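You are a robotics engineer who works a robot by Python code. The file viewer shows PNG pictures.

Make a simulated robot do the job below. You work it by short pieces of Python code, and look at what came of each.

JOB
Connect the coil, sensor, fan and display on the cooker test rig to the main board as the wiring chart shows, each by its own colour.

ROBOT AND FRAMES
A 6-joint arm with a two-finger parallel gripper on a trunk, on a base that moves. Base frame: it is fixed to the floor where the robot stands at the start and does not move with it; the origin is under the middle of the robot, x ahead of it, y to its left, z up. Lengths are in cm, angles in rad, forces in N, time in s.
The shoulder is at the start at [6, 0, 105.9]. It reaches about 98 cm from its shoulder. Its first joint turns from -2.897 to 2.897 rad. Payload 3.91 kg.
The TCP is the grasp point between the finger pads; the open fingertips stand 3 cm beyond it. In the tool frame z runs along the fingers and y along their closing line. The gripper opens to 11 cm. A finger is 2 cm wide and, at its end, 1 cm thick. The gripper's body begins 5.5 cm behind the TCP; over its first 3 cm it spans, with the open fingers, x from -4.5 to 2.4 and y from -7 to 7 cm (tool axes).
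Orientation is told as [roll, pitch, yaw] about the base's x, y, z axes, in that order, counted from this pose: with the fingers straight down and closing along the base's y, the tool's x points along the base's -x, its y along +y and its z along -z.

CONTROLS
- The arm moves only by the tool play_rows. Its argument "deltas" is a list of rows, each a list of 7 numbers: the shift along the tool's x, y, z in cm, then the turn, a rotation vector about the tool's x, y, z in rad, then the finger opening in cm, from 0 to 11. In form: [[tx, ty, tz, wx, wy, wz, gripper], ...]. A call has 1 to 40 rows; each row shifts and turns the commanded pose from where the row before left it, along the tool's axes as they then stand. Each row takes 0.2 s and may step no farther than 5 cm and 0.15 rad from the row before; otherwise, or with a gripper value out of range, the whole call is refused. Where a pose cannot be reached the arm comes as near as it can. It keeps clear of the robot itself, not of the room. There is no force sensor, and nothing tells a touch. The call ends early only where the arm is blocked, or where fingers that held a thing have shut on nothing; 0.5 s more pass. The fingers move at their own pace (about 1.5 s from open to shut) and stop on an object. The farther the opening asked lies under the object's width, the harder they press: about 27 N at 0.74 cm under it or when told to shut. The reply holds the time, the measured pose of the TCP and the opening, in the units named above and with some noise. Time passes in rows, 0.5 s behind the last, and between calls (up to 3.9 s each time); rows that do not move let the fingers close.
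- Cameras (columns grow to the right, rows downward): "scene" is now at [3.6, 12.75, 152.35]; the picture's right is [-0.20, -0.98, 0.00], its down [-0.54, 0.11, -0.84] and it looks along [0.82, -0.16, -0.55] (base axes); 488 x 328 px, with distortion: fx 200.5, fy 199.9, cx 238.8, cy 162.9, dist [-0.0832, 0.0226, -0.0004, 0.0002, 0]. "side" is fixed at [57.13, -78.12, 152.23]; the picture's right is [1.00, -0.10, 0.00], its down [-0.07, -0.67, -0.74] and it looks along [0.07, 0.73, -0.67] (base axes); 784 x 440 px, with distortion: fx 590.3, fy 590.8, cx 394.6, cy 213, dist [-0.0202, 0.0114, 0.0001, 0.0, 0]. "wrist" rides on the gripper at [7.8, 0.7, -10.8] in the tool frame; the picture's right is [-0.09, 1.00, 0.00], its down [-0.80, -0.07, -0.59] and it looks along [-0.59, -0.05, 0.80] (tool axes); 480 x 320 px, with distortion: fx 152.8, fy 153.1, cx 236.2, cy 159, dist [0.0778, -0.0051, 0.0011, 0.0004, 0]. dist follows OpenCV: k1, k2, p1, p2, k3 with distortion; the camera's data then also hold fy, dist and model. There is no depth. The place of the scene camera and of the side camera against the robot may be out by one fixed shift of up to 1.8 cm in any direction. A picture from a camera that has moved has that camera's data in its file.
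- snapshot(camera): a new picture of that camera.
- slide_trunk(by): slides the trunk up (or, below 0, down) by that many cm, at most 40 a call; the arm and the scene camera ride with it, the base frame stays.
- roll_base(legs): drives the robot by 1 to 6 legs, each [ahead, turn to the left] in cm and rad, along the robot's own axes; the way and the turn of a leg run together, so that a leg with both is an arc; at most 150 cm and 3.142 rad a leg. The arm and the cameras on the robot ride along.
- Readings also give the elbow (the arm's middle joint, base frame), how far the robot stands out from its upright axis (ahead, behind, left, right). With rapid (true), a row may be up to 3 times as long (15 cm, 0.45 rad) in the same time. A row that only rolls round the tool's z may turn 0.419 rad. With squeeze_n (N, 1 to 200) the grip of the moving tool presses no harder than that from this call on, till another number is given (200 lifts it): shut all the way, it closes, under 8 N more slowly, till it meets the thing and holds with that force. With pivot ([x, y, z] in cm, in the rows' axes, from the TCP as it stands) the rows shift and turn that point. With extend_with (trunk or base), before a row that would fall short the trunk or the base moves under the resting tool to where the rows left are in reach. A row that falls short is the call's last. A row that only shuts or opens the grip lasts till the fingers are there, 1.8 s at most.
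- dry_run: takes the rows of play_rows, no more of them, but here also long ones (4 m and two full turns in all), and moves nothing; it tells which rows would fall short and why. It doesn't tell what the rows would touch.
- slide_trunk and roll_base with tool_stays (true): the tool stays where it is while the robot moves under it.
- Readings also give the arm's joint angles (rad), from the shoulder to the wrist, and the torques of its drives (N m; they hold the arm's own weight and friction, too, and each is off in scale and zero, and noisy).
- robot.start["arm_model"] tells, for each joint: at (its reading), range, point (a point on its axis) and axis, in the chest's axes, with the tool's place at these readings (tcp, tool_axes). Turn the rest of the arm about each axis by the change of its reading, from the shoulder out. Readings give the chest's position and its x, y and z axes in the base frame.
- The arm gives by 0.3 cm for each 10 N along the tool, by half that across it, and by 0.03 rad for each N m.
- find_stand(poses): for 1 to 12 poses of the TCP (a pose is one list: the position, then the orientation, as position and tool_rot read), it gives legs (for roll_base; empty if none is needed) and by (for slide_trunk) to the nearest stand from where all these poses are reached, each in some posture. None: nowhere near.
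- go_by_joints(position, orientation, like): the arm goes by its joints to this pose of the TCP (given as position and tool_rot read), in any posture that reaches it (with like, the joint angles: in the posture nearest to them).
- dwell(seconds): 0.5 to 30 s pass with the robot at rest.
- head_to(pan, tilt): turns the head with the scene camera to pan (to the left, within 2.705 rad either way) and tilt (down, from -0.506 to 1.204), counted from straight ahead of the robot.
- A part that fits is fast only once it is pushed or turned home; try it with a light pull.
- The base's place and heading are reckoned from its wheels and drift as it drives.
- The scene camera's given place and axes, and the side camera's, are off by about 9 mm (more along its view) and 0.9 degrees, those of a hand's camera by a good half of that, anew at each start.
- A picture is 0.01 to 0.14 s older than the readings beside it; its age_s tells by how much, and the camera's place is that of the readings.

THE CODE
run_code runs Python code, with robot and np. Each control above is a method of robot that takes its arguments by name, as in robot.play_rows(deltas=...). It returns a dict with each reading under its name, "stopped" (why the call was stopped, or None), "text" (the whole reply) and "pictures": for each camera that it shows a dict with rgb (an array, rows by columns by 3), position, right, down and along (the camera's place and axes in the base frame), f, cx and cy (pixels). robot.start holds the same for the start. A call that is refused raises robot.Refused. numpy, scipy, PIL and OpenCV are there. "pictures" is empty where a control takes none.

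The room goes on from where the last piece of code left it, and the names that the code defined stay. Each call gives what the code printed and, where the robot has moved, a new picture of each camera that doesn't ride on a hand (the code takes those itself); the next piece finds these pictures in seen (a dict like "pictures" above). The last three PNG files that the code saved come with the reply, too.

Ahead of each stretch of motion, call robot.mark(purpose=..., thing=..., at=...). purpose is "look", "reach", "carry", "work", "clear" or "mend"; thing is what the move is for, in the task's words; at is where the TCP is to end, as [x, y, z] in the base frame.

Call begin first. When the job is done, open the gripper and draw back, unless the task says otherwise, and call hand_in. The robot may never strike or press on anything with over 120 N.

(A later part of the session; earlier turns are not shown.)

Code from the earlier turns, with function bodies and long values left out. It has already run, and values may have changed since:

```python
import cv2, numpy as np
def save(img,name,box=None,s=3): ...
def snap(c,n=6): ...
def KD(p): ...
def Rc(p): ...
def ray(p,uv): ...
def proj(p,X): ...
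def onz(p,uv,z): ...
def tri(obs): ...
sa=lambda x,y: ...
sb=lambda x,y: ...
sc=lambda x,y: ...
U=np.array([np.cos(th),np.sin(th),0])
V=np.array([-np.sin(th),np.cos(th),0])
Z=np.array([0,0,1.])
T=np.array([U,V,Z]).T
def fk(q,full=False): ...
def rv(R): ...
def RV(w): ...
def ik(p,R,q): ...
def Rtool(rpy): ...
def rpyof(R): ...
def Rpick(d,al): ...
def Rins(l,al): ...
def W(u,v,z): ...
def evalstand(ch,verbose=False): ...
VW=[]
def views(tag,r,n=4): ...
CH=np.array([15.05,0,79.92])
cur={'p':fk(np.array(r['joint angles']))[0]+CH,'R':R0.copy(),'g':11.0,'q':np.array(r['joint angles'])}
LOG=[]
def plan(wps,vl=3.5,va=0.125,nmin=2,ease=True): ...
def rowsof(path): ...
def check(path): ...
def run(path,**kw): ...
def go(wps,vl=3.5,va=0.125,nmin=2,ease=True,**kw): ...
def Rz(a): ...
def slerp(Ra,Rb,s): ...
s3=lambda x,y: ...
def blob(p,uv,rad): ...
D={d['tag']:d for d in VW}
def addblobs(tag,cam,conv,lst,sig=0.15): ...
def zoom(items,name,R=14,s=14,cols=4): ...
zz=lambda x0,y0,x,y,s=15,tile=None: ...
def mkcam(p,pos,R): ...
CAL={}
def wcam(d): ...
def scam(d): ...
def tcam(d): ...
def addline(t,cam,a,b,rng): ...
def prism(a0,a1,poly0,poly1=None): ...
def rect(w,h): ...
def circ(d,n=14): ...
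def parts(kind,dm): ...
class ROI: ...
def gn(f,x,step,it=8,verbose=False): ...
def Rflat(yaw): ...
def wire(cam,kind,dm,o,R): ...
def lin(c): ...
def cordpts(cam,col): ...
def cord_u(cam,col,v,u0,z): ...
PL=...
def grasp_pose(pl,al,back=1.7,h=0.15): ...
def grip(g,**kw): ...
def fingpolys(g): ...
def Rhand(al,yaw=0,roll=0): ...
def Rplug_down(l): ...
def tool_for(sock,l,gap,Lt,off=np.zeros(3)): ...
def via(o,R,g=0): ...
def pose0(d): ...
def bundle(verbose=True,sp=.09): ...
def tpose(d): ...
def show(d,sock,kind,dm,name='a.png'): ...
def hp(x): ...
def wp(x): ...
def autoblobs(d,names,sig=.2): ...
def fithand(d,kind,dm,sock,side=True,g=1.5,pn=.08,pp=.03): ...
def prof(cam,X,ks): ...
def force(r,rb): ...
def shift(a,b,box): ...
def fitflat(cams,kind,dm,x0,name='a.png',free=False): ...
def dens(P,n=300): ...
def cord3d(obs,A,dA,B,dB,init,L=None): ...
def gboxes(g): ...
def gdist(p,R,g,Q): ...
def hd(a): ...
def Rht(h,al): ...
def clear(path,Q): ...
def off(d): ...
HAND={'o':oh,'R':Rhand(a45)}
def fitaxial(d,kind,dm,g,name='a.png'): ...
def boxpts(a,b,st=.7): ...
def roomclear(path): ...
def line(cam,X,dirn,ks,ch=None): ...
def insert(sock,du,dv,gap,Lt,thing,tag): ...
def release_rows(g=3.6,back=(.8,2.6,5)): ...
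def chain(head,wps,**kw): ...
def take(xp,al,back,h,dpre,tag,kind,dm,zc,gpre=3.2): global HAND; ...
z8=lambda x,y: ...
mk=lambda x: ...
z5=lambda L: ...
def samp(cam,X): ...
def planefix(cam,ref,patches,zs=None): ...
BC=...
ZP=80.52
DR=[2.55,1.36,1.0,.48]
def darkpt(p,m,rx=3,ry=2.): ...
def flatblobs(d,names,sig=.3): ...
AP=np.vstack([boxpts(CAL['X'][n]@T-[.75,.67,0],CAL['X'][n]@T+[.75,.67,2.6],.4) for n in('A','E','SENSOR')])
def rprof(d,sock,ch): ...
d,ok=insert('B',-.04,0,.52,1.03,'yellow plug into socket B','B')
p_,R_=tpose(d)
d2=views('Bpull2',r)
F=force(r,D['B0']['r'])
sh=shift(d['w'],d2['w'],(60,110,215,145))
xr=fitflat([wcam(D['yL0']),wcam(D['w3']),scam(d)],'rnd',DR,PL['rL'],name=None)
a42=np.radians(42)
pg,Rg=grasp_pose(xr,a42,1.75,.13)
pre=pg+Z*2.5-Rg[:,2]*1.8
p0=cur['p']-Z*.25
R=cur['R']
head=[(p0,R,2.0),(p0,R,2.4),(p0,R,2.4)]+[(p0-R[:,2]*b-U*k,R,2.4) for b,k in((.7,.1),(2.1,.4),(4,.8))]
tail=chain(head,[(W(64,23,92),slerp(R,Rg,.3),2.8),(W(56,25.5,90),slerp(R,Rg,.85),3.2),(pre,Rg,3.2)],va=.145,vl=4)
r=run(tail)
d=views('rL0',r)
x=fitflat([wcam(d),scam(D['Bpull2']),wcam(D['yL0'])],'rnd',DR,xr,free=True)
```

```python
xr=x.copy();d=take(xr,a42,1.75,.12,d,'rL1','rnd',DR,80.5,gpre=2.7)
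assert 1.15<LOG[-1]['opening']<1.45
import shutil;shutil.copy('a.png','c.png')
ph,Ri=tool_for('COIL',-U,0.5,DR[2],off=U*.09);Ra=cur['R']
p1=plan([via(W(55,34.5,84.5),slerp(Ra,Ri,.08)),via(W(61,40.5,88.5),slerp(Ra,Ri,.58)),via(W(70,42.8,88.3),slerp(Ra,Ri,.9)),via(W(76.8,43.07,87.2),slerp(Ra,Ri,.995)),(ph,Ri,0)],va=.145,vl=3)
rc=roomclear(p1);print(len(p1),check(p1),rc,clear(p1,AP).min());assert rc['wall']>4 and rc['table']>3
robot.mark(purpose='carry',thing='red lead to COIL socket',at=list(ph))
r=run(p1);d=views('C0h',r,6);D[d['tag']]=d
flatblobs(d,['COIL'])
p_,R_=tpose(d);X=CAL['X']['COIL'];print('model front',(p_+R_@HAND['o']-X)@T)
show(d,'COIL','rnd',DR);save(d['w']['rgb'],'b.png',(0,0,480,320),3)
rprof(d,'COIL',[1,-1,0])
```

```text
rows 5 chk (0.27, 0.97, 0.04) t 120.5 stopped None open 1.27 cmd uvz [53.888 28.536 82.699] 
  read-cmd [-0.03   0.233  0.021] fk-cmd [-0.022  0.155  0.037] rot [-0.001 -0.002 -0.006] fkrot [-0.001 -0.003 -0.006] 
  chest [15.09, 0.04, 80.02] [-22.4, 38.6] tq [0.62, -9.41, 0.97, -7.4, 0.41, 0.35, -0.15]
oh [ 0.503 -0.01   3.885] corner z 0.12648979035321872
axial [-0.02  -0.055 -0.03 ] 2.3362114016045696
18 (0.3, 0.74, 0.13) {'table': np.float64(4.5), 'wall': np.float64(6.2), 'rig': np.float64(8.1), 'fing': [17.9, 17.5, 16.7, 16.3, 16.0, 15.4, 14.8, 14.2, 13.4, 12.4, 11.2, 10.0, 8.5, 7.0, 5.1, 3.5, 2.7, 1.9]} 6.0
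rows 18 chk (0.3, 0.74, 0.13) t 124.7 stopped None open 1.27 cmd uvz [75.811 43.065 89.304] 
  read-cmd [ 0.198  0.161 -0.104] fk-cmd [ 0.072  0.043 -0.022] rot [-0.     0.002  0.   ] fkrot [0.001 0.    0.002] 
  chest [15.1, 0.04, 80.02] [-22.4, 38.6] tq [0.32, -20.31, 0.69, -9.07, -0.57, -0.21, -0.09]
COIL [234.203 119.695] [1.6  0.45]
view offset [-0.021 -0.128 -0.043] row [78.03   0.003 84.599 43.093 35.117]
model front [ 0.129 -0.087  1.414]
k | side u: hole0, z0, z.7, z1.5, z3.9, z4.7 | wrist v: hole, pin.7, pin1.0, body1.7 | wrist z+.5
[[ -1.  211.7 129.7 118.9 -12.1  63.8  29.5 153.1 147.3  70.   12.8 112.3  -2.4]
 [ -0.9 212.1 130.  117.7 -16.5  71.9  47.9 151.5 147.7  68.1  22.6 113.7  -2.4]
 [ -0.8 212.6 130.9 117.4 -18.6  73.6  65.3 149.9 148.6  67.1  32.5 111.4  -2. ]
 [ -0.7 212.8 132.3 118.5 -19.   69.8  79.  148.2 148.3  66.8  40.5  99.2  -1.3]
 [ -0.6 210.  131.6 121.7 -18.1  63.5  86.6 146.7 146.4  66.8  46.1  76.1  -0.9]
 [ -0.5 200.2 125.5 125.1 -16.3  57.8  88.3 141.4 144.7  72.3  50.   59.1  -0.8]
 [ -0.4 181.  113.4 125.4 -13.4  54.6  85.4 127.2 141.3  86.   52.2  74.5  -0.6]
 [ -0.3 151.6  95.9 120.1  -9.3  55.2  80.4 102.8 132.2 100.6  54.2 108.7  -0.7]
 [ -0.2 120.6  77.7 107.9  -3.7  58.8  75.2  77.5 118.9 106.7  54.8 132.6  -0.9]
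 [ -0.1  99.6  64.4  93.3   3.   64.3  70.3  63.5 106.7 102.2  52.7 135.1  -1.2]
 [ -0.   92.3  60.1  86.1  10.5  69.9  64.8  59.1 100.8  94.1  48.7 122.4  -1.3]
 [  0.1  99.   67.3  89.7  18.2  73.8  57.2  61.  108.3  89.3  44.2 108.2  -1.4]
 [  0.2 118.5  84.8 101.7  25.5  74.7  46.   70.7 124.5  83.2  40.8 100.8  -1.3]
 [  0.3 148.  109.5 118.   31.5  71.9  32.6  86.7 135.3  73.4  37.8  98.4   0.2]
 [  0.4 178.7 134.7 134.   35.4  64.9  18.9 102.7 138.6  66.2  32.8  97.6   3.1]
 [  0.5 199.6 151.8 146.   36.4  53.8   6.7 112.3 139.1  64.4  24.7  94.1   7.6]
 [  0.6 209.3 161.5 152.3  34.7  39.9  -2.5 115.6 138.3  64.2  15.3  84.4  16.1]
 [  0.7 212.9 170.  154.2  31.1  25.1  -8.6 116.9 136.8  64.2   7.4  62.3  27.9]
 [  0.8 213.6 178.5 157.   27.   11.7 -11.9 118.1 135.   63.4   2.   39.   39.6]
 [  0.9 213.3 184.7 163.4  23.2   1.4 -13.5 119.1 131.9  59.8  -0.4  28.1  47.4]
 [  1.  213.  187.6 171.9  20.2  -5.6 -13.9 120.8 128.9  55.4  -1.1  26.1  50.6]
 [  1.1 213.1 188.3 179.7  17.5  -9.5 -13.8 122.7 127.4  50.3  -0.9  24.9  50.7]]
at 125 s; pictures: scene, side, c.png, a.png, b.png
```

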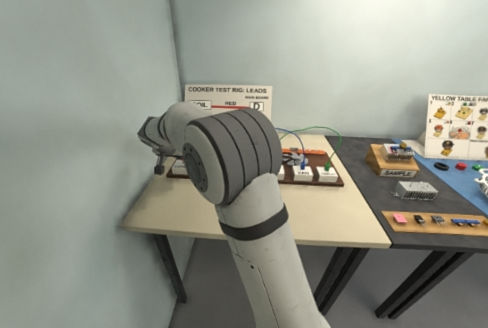

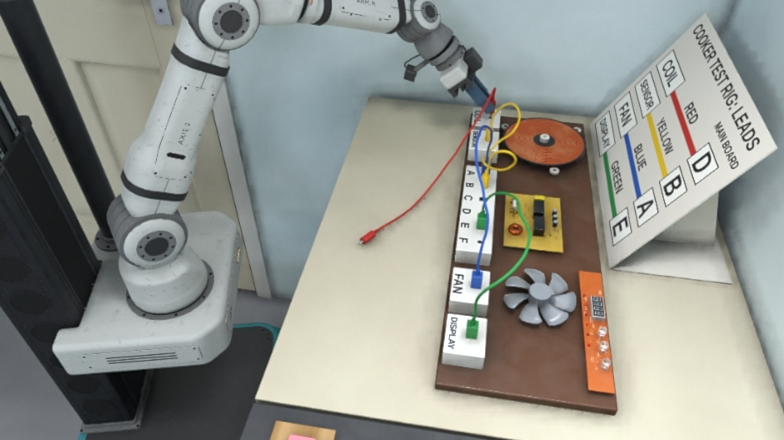

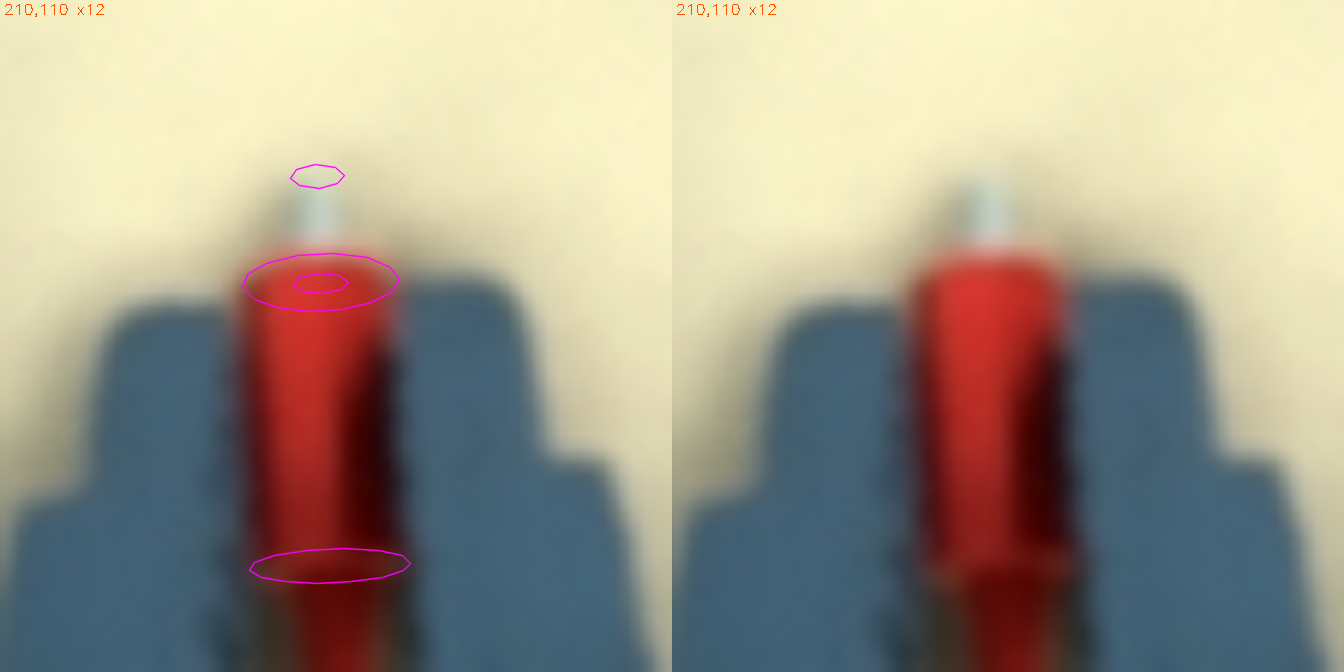

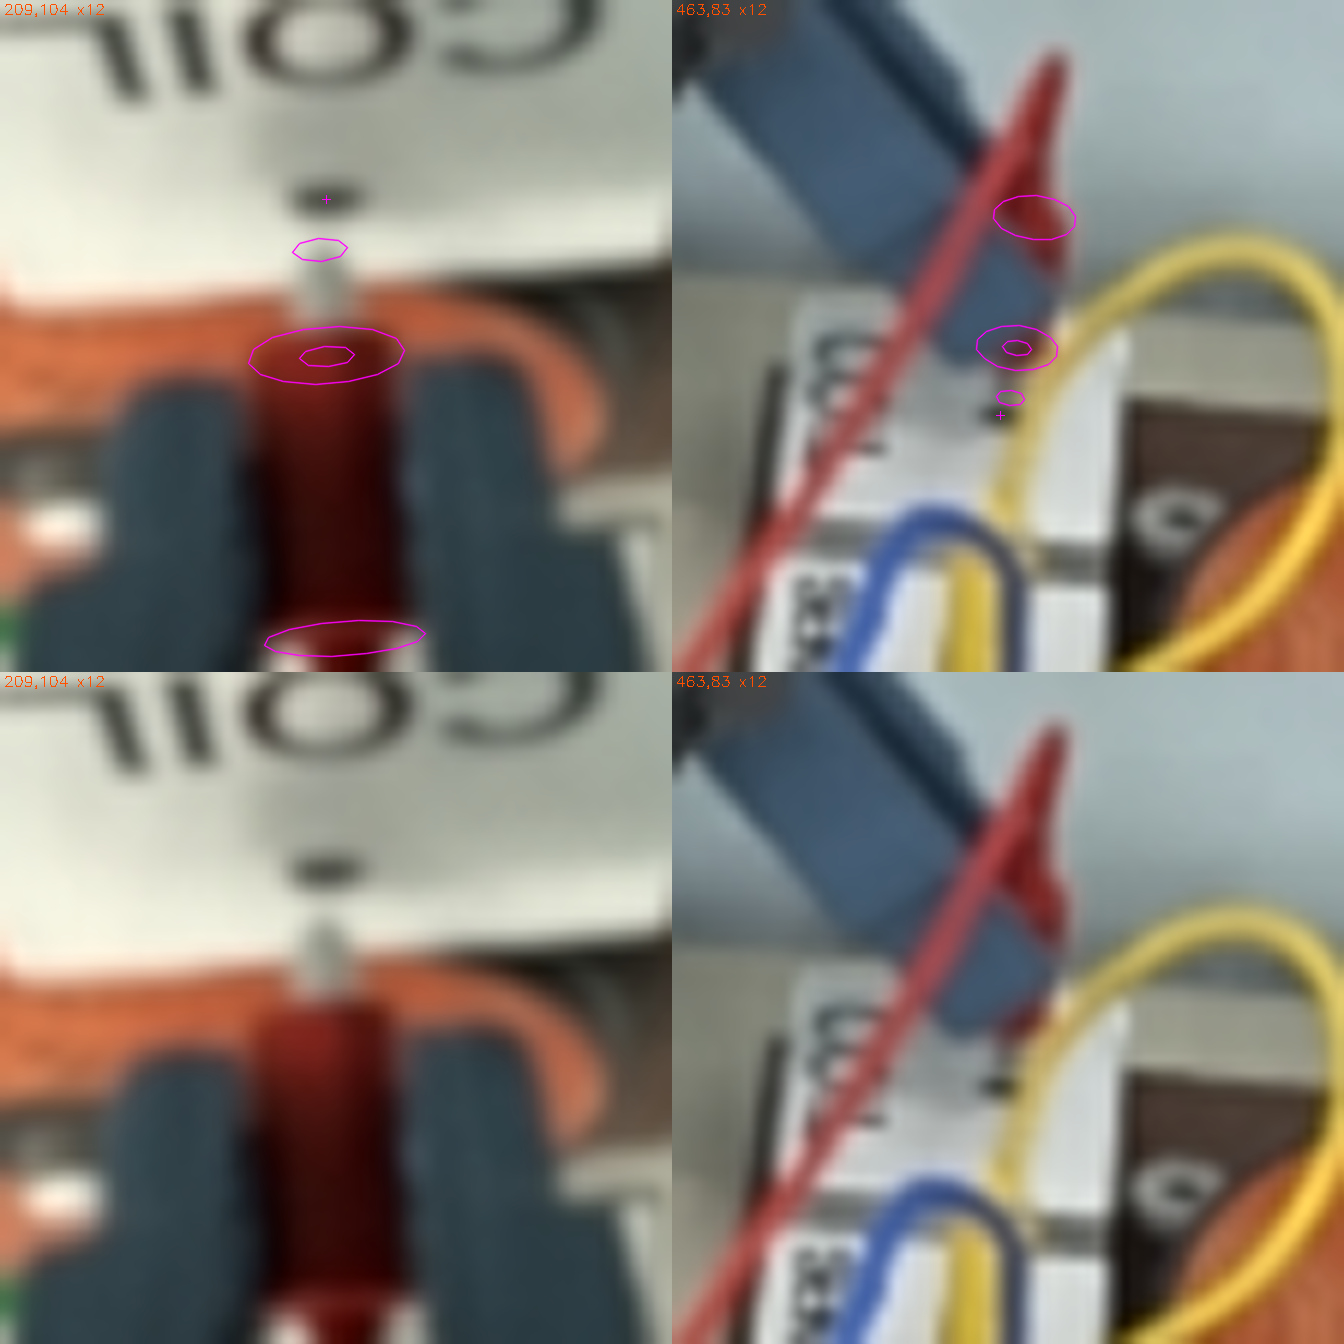

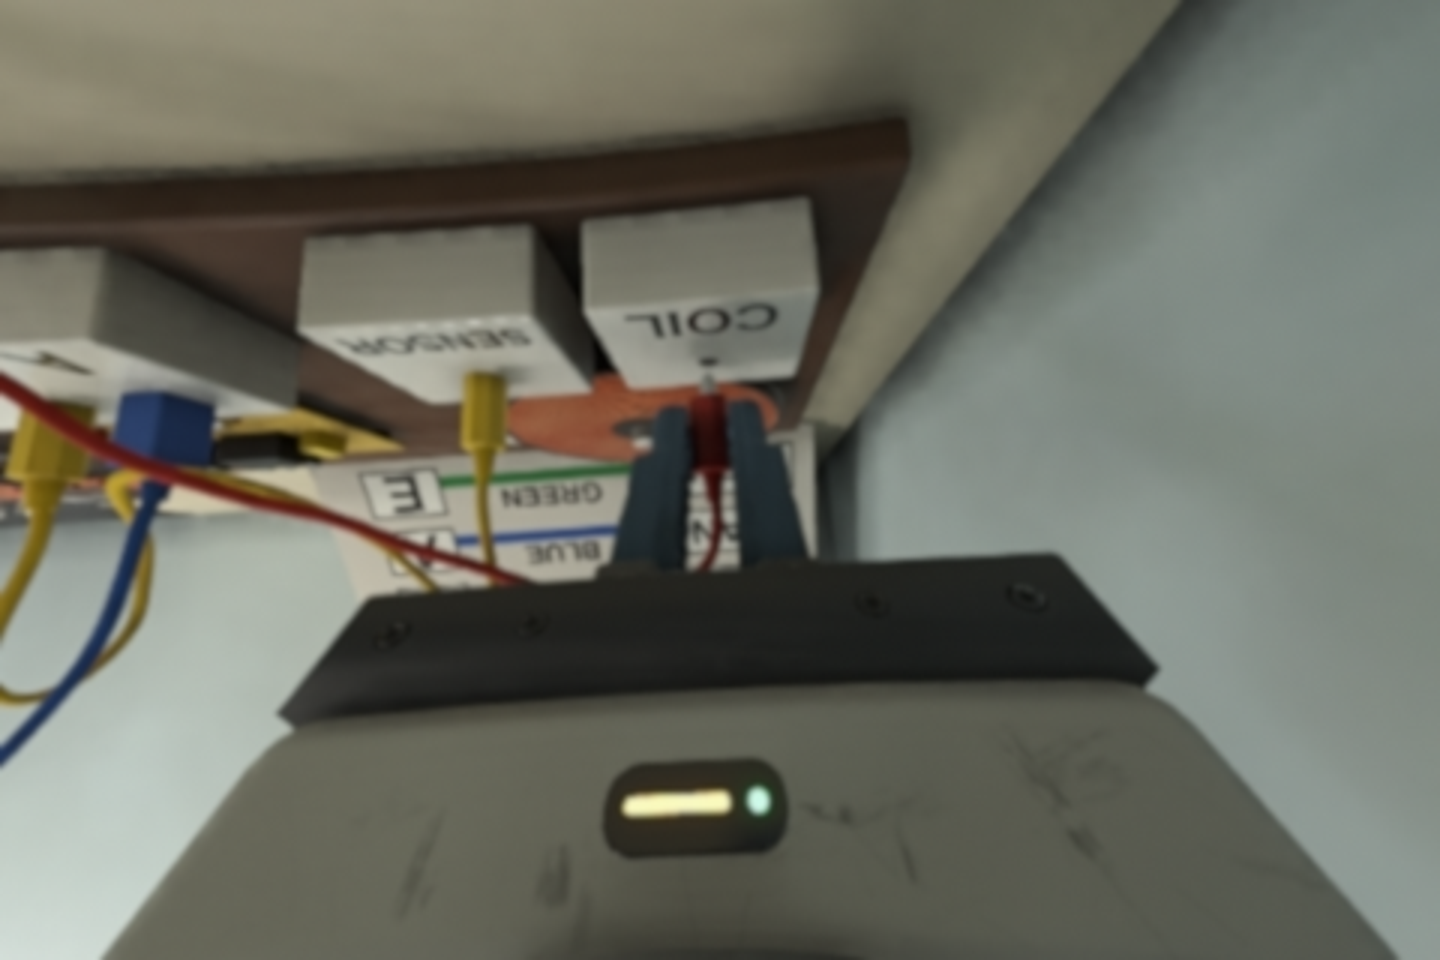

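```python
def finish(sock,du,dv,gap,Lt,thing,tag,hover):
    d,ok=insert(sock,du,dv,gap,Lt,thing,tag)
    if not ok: show(d,sock,'rnd',DR);return d,ok
    if force(d['r'],hover['r'])[2]<2.5:
        r=run([(cur['p']+Z*.13,cur['R'],0)]);d=views(tag+'pull2',r);D[d['tag']]=d;print('force',force(r,hover['r']))
    p_,R_=pose0(d);p_=p_+CAL['e'][hover['tag']][:3]
    print('front',(p_+R_@HAND['o']-CAL['X'][sock])@T,'slip',shift(hover['w'],d['w'],(232,138,243,162)),'press->pull',shift(D[tag+'press']['w'],d['w'],(90,90,215,145)))
    return d,ok
d,ok=finish('COIL',-.02,.07,.44,1.03,'red plug into COIL socket','K',d)
save(d['w']['rgb'],'b.png',(0,0,480,320),3)
s=scam(d);a=onz(s,(363,240.5),ZP)@T;b=onz(s,(373,233),ZP)@T
xr=fitflat([s],'rnd',DR,[a[0],a[1],np.arctan2(-(a-b)[0],(a-b)[1])],name='c.png');print('heading',np.degrees(xr[2])+90)
for al in (42,45,50):
    pg,Rg=grasp_pose(xr,np.radians(al),1.8,.13);print(al,'blue',gdist(pg,Rg,3,BC).round(1),roomclear([(pg,Rg,3)]),'plugs',gdist(pg,Rg,3,AP).min(),ik(pg-CH,Rg,[0,.4,0,1.6,-.4,1.7,0])[0])
```

```text
rows 5 chk (1.04, 0.73, 0.01) t 126.0 stopped None open 1.27 cmd uvz [75.791 43.135 88.314] 
  read-cmd [0.117 0.043 0.096] fk-cmd [0.065 0.024 0.079] rot [-0.002 -0.005 -0.003] fkrot [-0.001 -0.005 -0.002] 
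  chest [15.09, 0.02, 80.03] [-22.4, 38.6] tq [-2.35, -17.33, 0.64, -7.49, 0.1, -0.29, -0.04]
ENTER lag 0.1 force [-2.282  2.403 -3.78 ]
rows 5 chk (1.02, 0.71, 0.01) t 127.3 stopped None open 1.27 cmd uvz [75.791 43.135 87.234] 
  read-cmd [-0.029  0.086  0.526] fk-cmd [0.103 0.009 0.445] rot [ 0.001 -0.011  0.001] fkrot [-0.    -0.01  -0.002] 
  chest [14.97, 0.06, 79.94] [-22.4, 38.6] tq [-1.57, -13.61, 0.24, -5.55, 0.75, -0.12, -0.2]
PRESS force [-1.036  2.521 -9.086] travel [ 0.011  0.035 -1.603]
rows 4 chk (1.03, 0.71, 0.01) t 128.2 stopped None open 1.27 cmd uvz [75.791 43.135 87.978] 
  read-cmd [ 0.012  0.086 -0.198] fk-cmd [ 0.044  0.049 -0.104] rot [-0.003 -0.001 -0.002] fkrot [-0.003 -0.001 -0.001] 
  chest [15.14, -0.03, 79.98] [-22.4, 38.6] tq [-1.74, -21.44, 0.72, -10.69, -0.35, -0.64, -0.11]
PULL force [-1.791  2.231  2.344] rise [-0.059  0.04   0.196]
rows 1 chk (1.04, 0.72, 0.01) t 128.5 stopped None open 1.27 cmd uvz [75.791 43.135 88.108] 
  read-cmd [ 0.019  0.099 -0.318] fk-cmd [ 0.119 -0.05  -0.178] rot [-0.001  0.003 -0.003] fkrot [-0.004  0.    -0.002] 
  chest [15.15, -0.03, 79.98] [-22.4, 38.6] tq [-1.95, -23.03, 0.42, -11.2, -0.49, -0.7, -0.08]
force [-2.706  2.094  4.328]
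front [ 0.129 -0.115  0.036] slip (array([-0.265, -0.562]), 0.978) press->pull (array([0.02, 0.13]), 0.998)
flat fit [58.704  7.658  2.577] 1.26 [0.011 0.014 0.007]
heading 237.64149571793433
42 blue [22.8 19.6 18.6 16.9 11.5 11.3  6.7  2.7 12.9 11.8] {'table': np.float64(3.5), 'wall': np.float64(22.6), 'rig': np.float64(4.5), 'fing': [8.2]} plugs 4.912904026919581 [-0.086  0.409  0.     1.79  -0.47   1.655 -0.516]
45 blue [22.9 19.6 18.8 17.1 11.6 11.5  7.2  3.  13.1 12.1] {'table': np.float64(3.9), 'wall': np.float64(23.4), 'rig': np.float64(4.9), 'fing': [8.5]} plugs 5.947895770742165 [-0.075  0.383  0.     1.804 -0.451  1.616 -0.527]
50 blue [23.  19.6 19.3 17.6 11.6 12.1  7.5  3.3 13.5 12.7] {'table': np.float64(4.7), 'wall': np.float64(24.7), 'rig': np.float64(5.5), 'fing': [8.8]} plugs 7.639622342574914 [-0.056  0.341  0.     1.83  -0.418  1.55  -0.548]
at 129 s; pictures: scene, side, a.png, b.png, c.png
```

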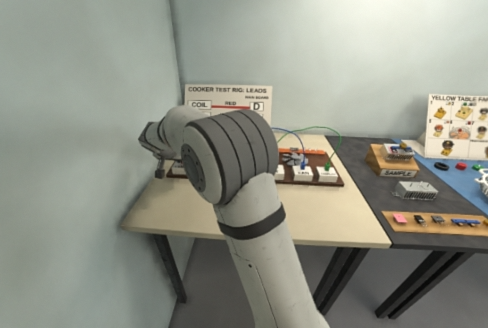

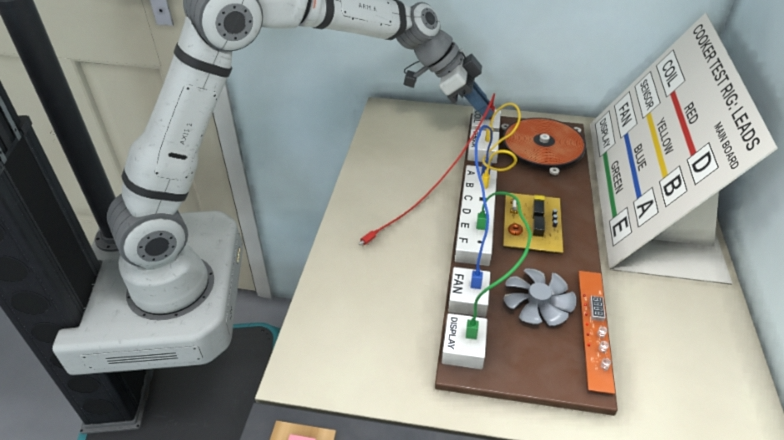

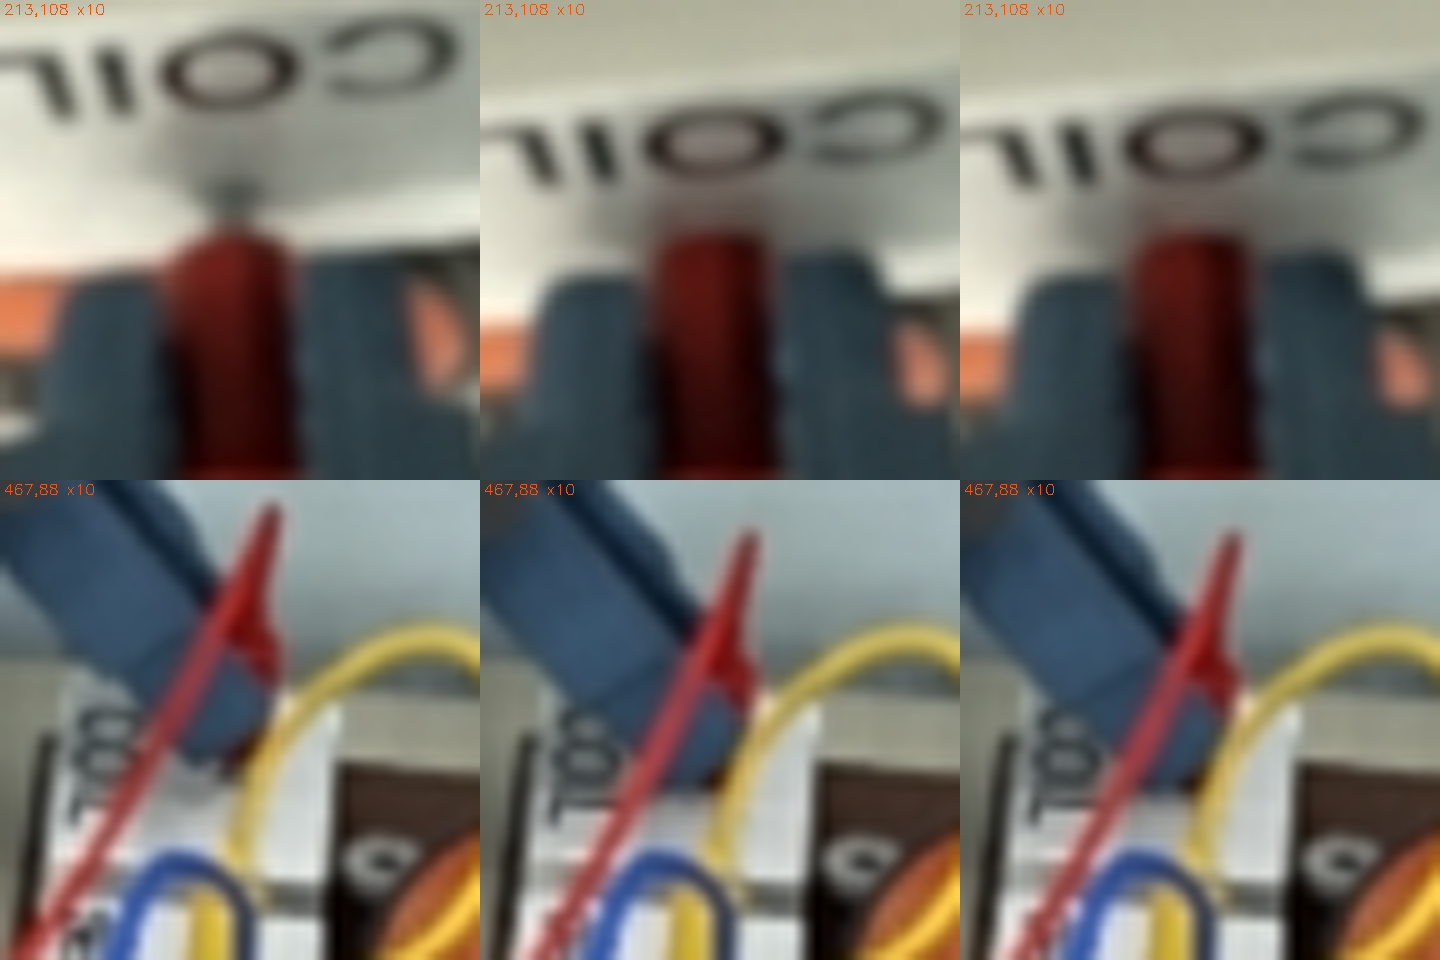

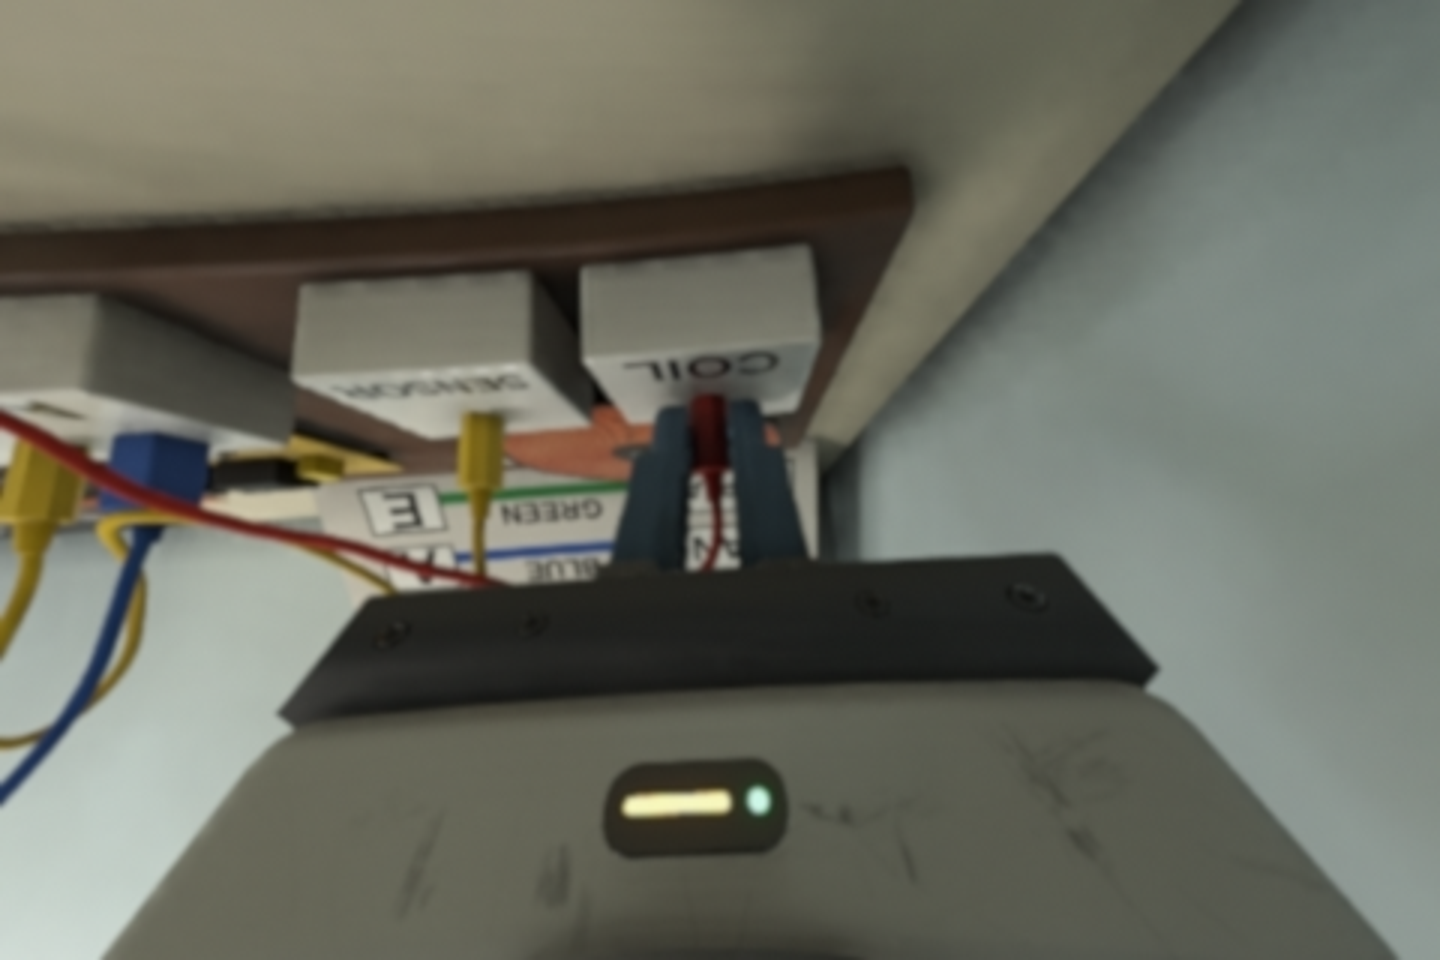

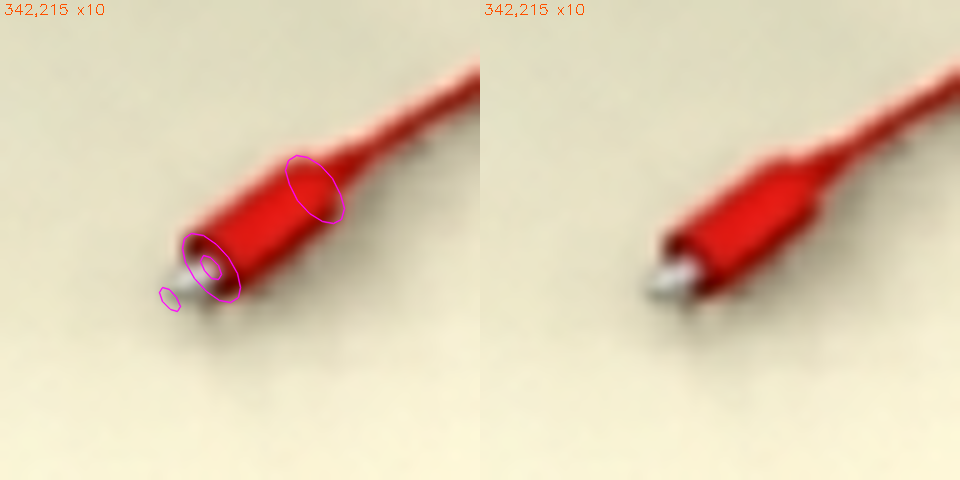

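```python
dr=Rz(xr[2])@V
RC=cord3d([(s,[(493,101),(495,94),(490,105),(480,122),(470,138),(458,153),(440,176),(420,198),(400,215),(375,231)],False),(wcam(d),[s3(*p) for p in[(5,420),(100,475),(200,522),(330,548),(480,580)]],False)],CAL['X']['COIL']+Z*2.55,Z,W(xr[0],xr[1],80.5)-dr*2.55,-dr,[(78,41,91),(76.5,36,91),(73,28,86),(68,20,81.5),(63,14,80.2)],L=44)
print((RC@T)[::6].round(1))
pg,Rg=grasp_pose(xr,a42,1.78,.13);pre=pg+Z*3-Rg[:,2]*1
p0=cur['p']-Z*.25;R=cur['R']
head=[(p0,R,2.1),(p0,R,2.8),(p0,R,2.8)]+[(p0-R[:,2]*b-U*k,R,2.8) for b,k in((.7,.1),(2.1,.4),(4,.8))]
tail=chain(head,[(W(64,36,93),Rht(192,110),2.9),(W(59.5,21,91),Rht(225,58),3.1),(pre,Rg,3.1)],va=.145,vl=4)
rc=roomclear(head+tail);print(len(tail),check(head+tail),rc,clear(tail,BC),clear(tail,RC))
assert rc['wall']>4 and clear(tail,RC).min()>1.5
robot.mark(purpose='clear',thing='red plug in COIL socket',at=list(head[-1][0]))
r=run(head);views('Krel',r)
robot.mark(purpose='reach',thing='red lead, free plug',at=list(pg))
r=run(tail);d=views('rR0',r);D.update({d['tag']:d for d in VW})
x=fitflat([wcam(d),scam(D['Krel'])],'rnd',DR,xr,free=True)
save(d['w']['rgb'],'b.png',(0,0,480,220),3);save(D['Krel']['w']['rgb'],'c.png',(20,70,320,190),5)
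```

```text
cost 8.33775336623669 len 44.511990049843185
[[78.  43.1 87.1]
 [78.2 41.  91.1]
 [77.4 36.9 90.8]
 [75.7 32.8 89.3]
 [73.9 29.  87.6]
 [71.6 26.4 84.8]
 [69.2 23.5 82.3]
 [66.6 20.3 80.6]
 [64.1 16.8 79.6]
 [61.8 13.  80. ]]
15 (0.22, 0.72, 0.22) {'table': np.float64(7.1), 'wall': np.float64(6.2), 'rig': np.float64(6.0), 'fing': [0.5, 0.5, 0.5, 1.0, 2.0, 3.4, 4.1, 6.0, 8.2, 9.7, 10.6, 11.5, 12.1, 12.6, 13.1, 13.4, 13.1, 12.4, 11.1, 9.8, 9.1]} [15.9 15.5 15.3 15.1 14.1 13.3 12.5 11.9 11.   9.9  8.6  7.2  4.9  3.7  3.2] [ 4.5  6.2  8.2  9.3  9.5  9.7  9.9 10.1 10.2  9.9  9.4  8.   5.5  3.9  3.5]
rows 6 chk (0.99, 0.72, 0.04) t 130.5 stopped None open 2.8 cmd uvz [72.314 43.127 90.831] 
  read-cmd [0.025 0.173 0.049] fk-cmd [-0.003  0.102  0.007] rot [-0.001  0.001 -0.001] fkrot [-0.003  0.002 -0.001] 
  chest [15.11, -0.02, 79.99] [-22.4, 38.6] tq [0.87, -18.38, 0.57, -9.47, -0.66, -0.16, -0.06]
rows 15 chk (0.22, 0.78, 0.22) t 133.8 stopped None open 3.09 cmd uvz [60.889 11.108 86.4  ] 
  read-cmd [ 0.055 -0.098  0.14 ] fk-cmd [-0.05   0.012  0.01 ] rot [ 0.002  0.002 -0.008] fkrot [ 0.001  0.001 -0.006] 
  chest [15.11, -0.02, 79.99] [-22.4, 38.6] tq [-0.35, -17.56, 0.55, -7.61, -0.67, 0.68, -0.09]
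flat fit [58.735  7.654  2.571  0.005  0.199  0.041] 1.65 [0.01  0.009 0.006 0.016 0.035 0.011]
at 134 s; pictures: scene, side, a.png, b.png, c.png
```

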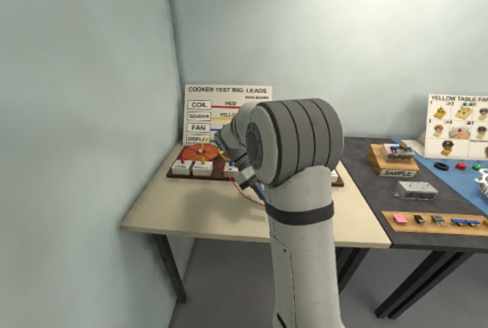

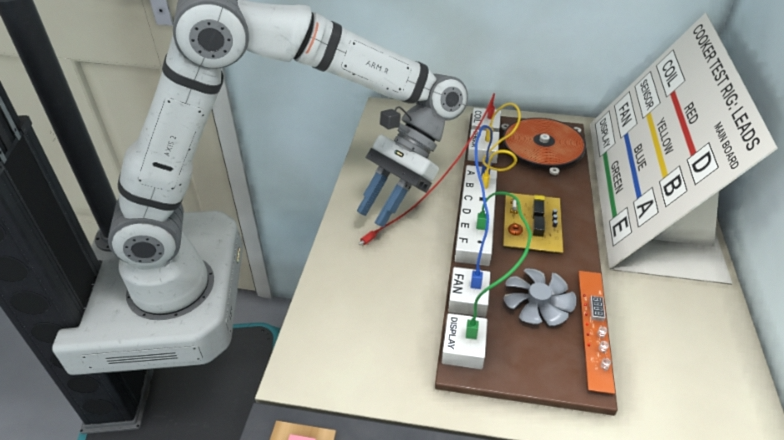

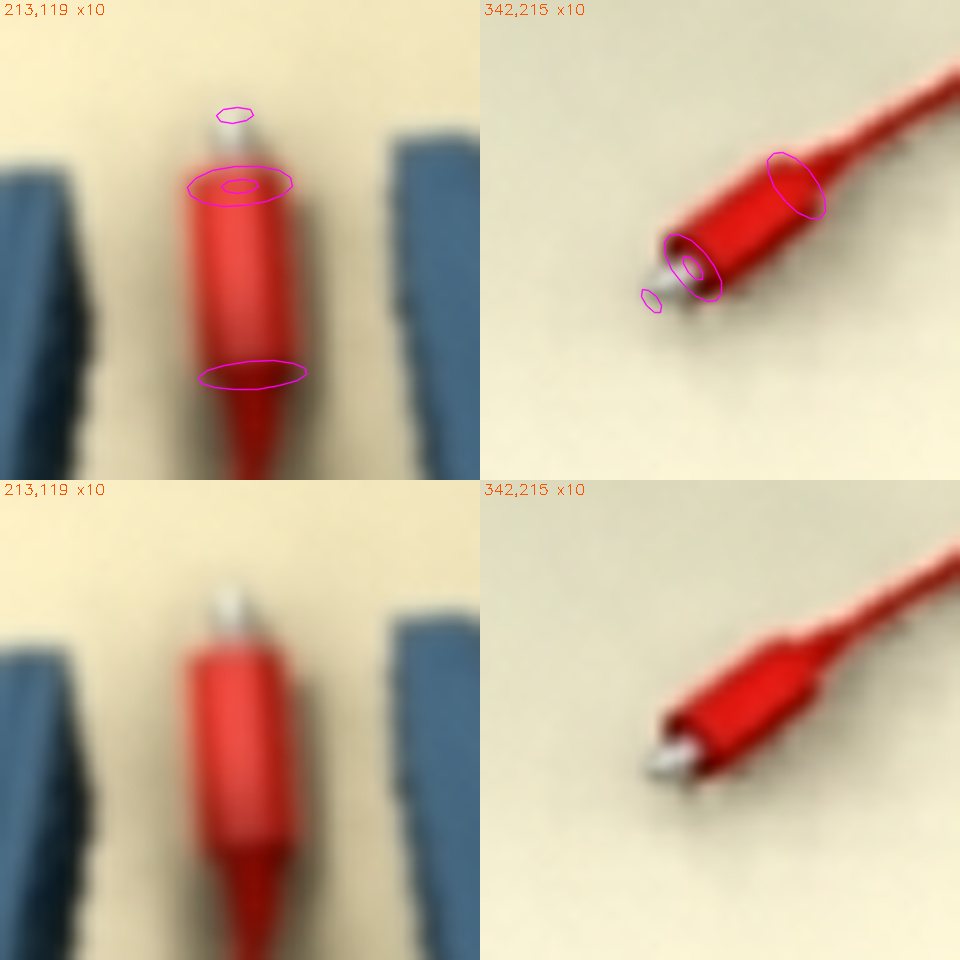

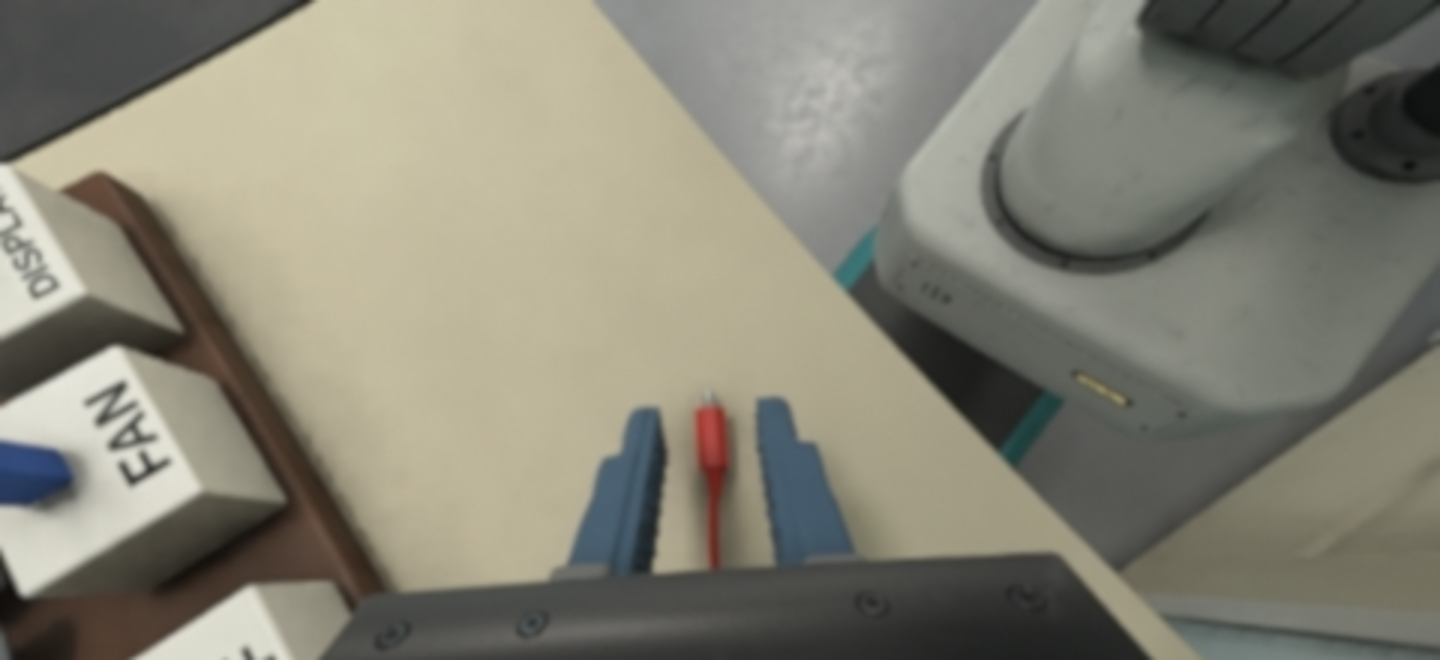

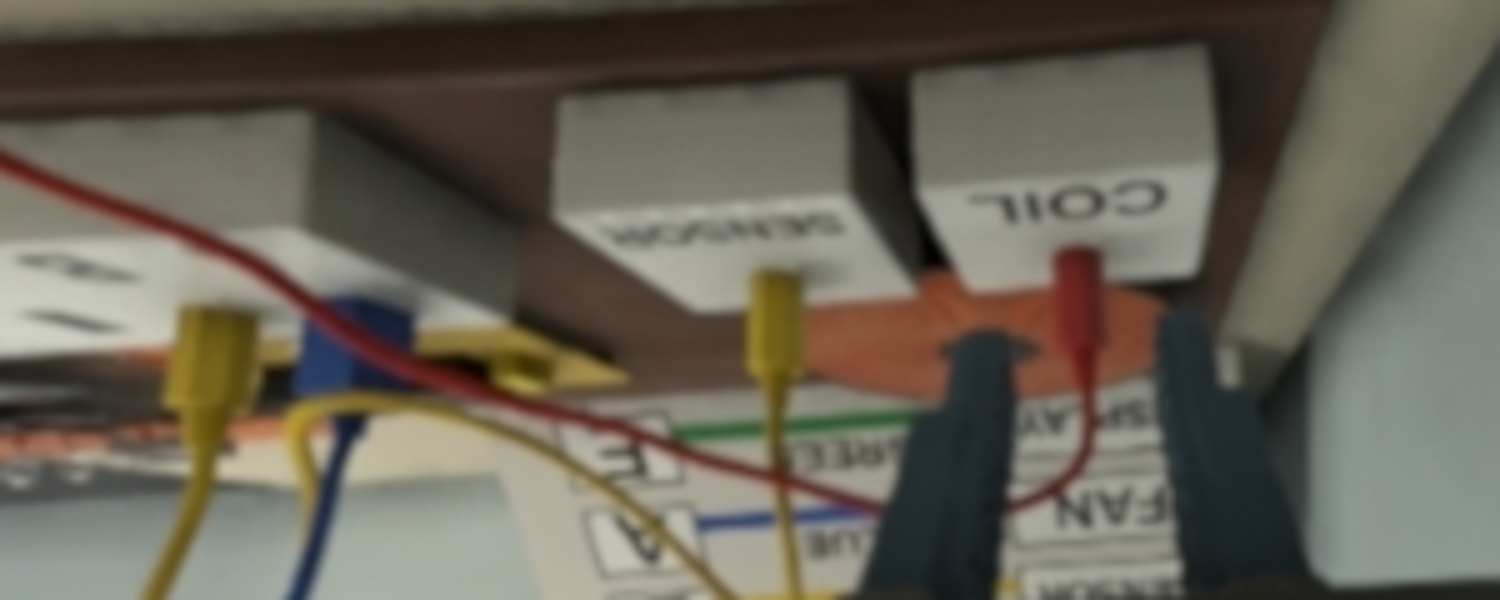

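```python
xr=x.copy();d=take(xr,a42,1.78,.13,d,'rR1','rnd',DR,80.5,gpre=2.7)
assert 1.15<LOG[-1]['opening']<1.45
shutil.copy('a.png','c.png')
ph,Ri=tool_for('D',-U,0.5,DR[2],off=U*.09);Ra=cur['R']
AP=np.vstack([boxpts(CAL['X'][n]@T-[.75,.67,0],CAL['X'][n]@T+[.75,.67,2.6],.4) for n in('A','E','B','SENSOR')])
p1=plan([via(W(60.2,10.5,85),slerp(Ra,Ri,.12)),via(W(65,14.8,91),slerp(Ra,Ri,.62)),via(W(71,15,90.3),slerp(Ra,Ri,.92)),via(W(76.9,13.9,87.3),slerp(Ra,Ri,.997)),(ph,Ri,0)],va=.145,vl=2.8)
rc=roomclear(p1);print(len(p1),check(p1),rc,clear(p1,AP).min(),clear(p1,BC));assert rc['table']>3 and clear(p1,AP).min()>1
robot.mark(purpose='carry',thing='red lead to main board socket D',at=list(ph))
r=run(p1);d=views('D0h',r,6);D[d['tag']]=d
flatblobs(d,['D','F','C'])
p_,R_=tpose(d);X=CAL['X']['D'];print('model front',(p_+R_@HAND['o']-X)@T)
show(d,'D','rnd',DR);save(d['w']['rgb'],'b.png',(0,0,480,320),3)
rprof(d,'D',[1,-1,0])
```

```text
rows 5 chk (0.28, 1.66, 0.03) t 135.7 stopped None open 1.26 cmd uvz [60.551 10.464 82.728] 
  read-cmd [0.057 0.07  0.012] fk-cmd [-0.079  0.109 -0.031] rot [ 0.001  0.    -0.   ] fkrot [ 0.002 -0.     0.001] 
  chest [15.11, -0.02, 79.99] [-22.4, 38.6] tq [0.16, -16.49, 0.39, -7.31, -0.53, 0.79, -0.1]
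oh [ 0.66  -0.128  3.998] corner z 0.08680349493648976
axial [-0.03  -0.059  0.024] 2.325194143439636
17 (0.33, 0.37, 0.16) {'table': np.float64(4.6), 'wall': np.float64(22.3), 'rig': np.float64(4.9), 'fing': [9.4, 9.9, 10.5, 10.8, 11.0, 11.0, 11.1, 11.1, 10.9, 10.4, 9.7, 9.0, 7.8, 5.7, 4.1, 2.8, 2.1]} 1.8 [2.8 3.  3.1 4.1 5.2 6.  6.7 7.2 7.6 7.8 7.7 7.4 6.5 4.7 3.3 2.7 2.7]
rows 17 chk (0.33, 0.37, 0.16) t 139.5 stopped None open 1.26 cmd uvz [75.938 13.873 89.481] 
  read-cmd [ 0.154  0.015 -0.001] fk-cmd [-0.014  0.002 -0.079] rot [-0.001 -0.004 -0.005] fkrot [-0.    -0.002 -0.005] 
  chest [15.11, -0.02, 79.99] [-22.4, 38.6] tq [0.04, -13.63, 0.06, -9.21, -0.36, -0.66, -0.09]
D [234.71  118.151] [ 0.4  -0.05]
F [170.166 123.379] [0.5  0.05]
C [267.899 115.062] [ 1.2  -0.75]
view offset [ 0.054 -0.074 -0.008] row [78.026  0.003 84.597 43.095 35.12 ]
model front [ 0.154 -0.078  1.452]
k | side u: hole0, z0, z.7, z1.5, z3.9, z4.7 | wrist v: hole, pin.7, pin1.0, body1.7 | wrist z+.5
[[ -1.  243.8 147.1 127.9 -22.4 -23.3 -16.4 182.6 183.5 116.   17.  129.9  -1.5]
 [ -0.9 244.  147.7 114.9 -22.5 -22.  -16.4 176.  182.7 102.5  23.  129.4  -1.3]
 [ -0.8 244.3 147.3 108.2 -22.5 -19.8 -17.8 167.4 181.6  87.9  34.8 125.2  -0.9]
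 [ -0.7 244.8 143.4 109.  -22.7 -17.4 -21.1 157.  180.3  75.1  47.9 111.6  -0.6]
 [ -0.6 246.  138.7 116.9 -23.1 -16.5 -25.9 148.9 180.   67.3  58.4  86.   -0.3]
 [ -0.5 240.5 133.7 128.3 -24.4 -18.2 -30.6 138.4 178.   70.1  64.5  64.8   0.3]
 [ -0.4 206.3 119.  135.2 -27.7 -22.8 -31.8 118.7 173.   90.3  67.4  79.3   0.4]
 [ -0.3 148.4 101.7 127.6 -33.7 -27.6 -26.2  94.2 160.8 115.5  68.9 119.8   0.7]
 [ -0.2  94.8  99.5 112.4 -41.6 -27.9 -11.1  75.7 141.9 125.5  69.7 157.6   1. ]
 [ -0.1  60.6 107.2 104.7 -49.2 -18.4  10.6  66.6 122.6 118.9  70.2 171.7   1. ]
 [ -0.   51.6 113.4 102.9 -54.2   1.6  32.7  64.8 118.8 112.2  69.7 159.    0.9]
 [  0.1  65.4 113.3 106.9 -55.1  28.1  46.8  71.1 139.5 119.7  67.5 135.3   0.5]
 [  0.2 100.5 109.6 125.4 -52.2  52.1  48.3  87.3 168.6 133.4  63.6 118.8   0.1]
 [  0.3 155.1 111.2 144.2 -47.3  65.9  39.  109.5 186.9 139.1  58.  113.5   0.5]
 [  0.4 207.5 131.3 138.  -41.5  64.5  25.2 127.  192.7 138.5  50.3 113.3   1.6]
 [  0.5 236.1 164.8 121.1 -34.7  49.8  13.1 134.9 194.4 137.2  38.6 112.2   5.6]
 [  0.6 245.8 160.9 111.1 -27.4  26.8   4.2 138.2 195.9 135.9  23.9 105.6  14.1]
 [  0.7 246.  123.1 112.9 -20.    2.8  -0.9 138.2 196.3 135.9  10.7  87.8  27.1]
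 [  0.8 245.4 105.6 130.8 -13.4 -16.9  -3.6 139.2 196.  136.5   4.1  63.2  43.4]
 [  0.9 245.7 115.  164.4  -8.6 -29.5  -5.5 140.6 195.4 137.6   1.6  44.3  57.9]
 [  1.  245.9 138.7 198.2  -6.2 -35.   -7.8 141.4 194.6 138.8   1.5  37.1  66.4]
 [  1.1 245.7 172.1 218.4  -5.  -34.9 -10.6 141.5 193.2 139.4   2.5  36.2  69.6]]
at 140 s; pictures: scene, side, c.png, a.png, b.png
```

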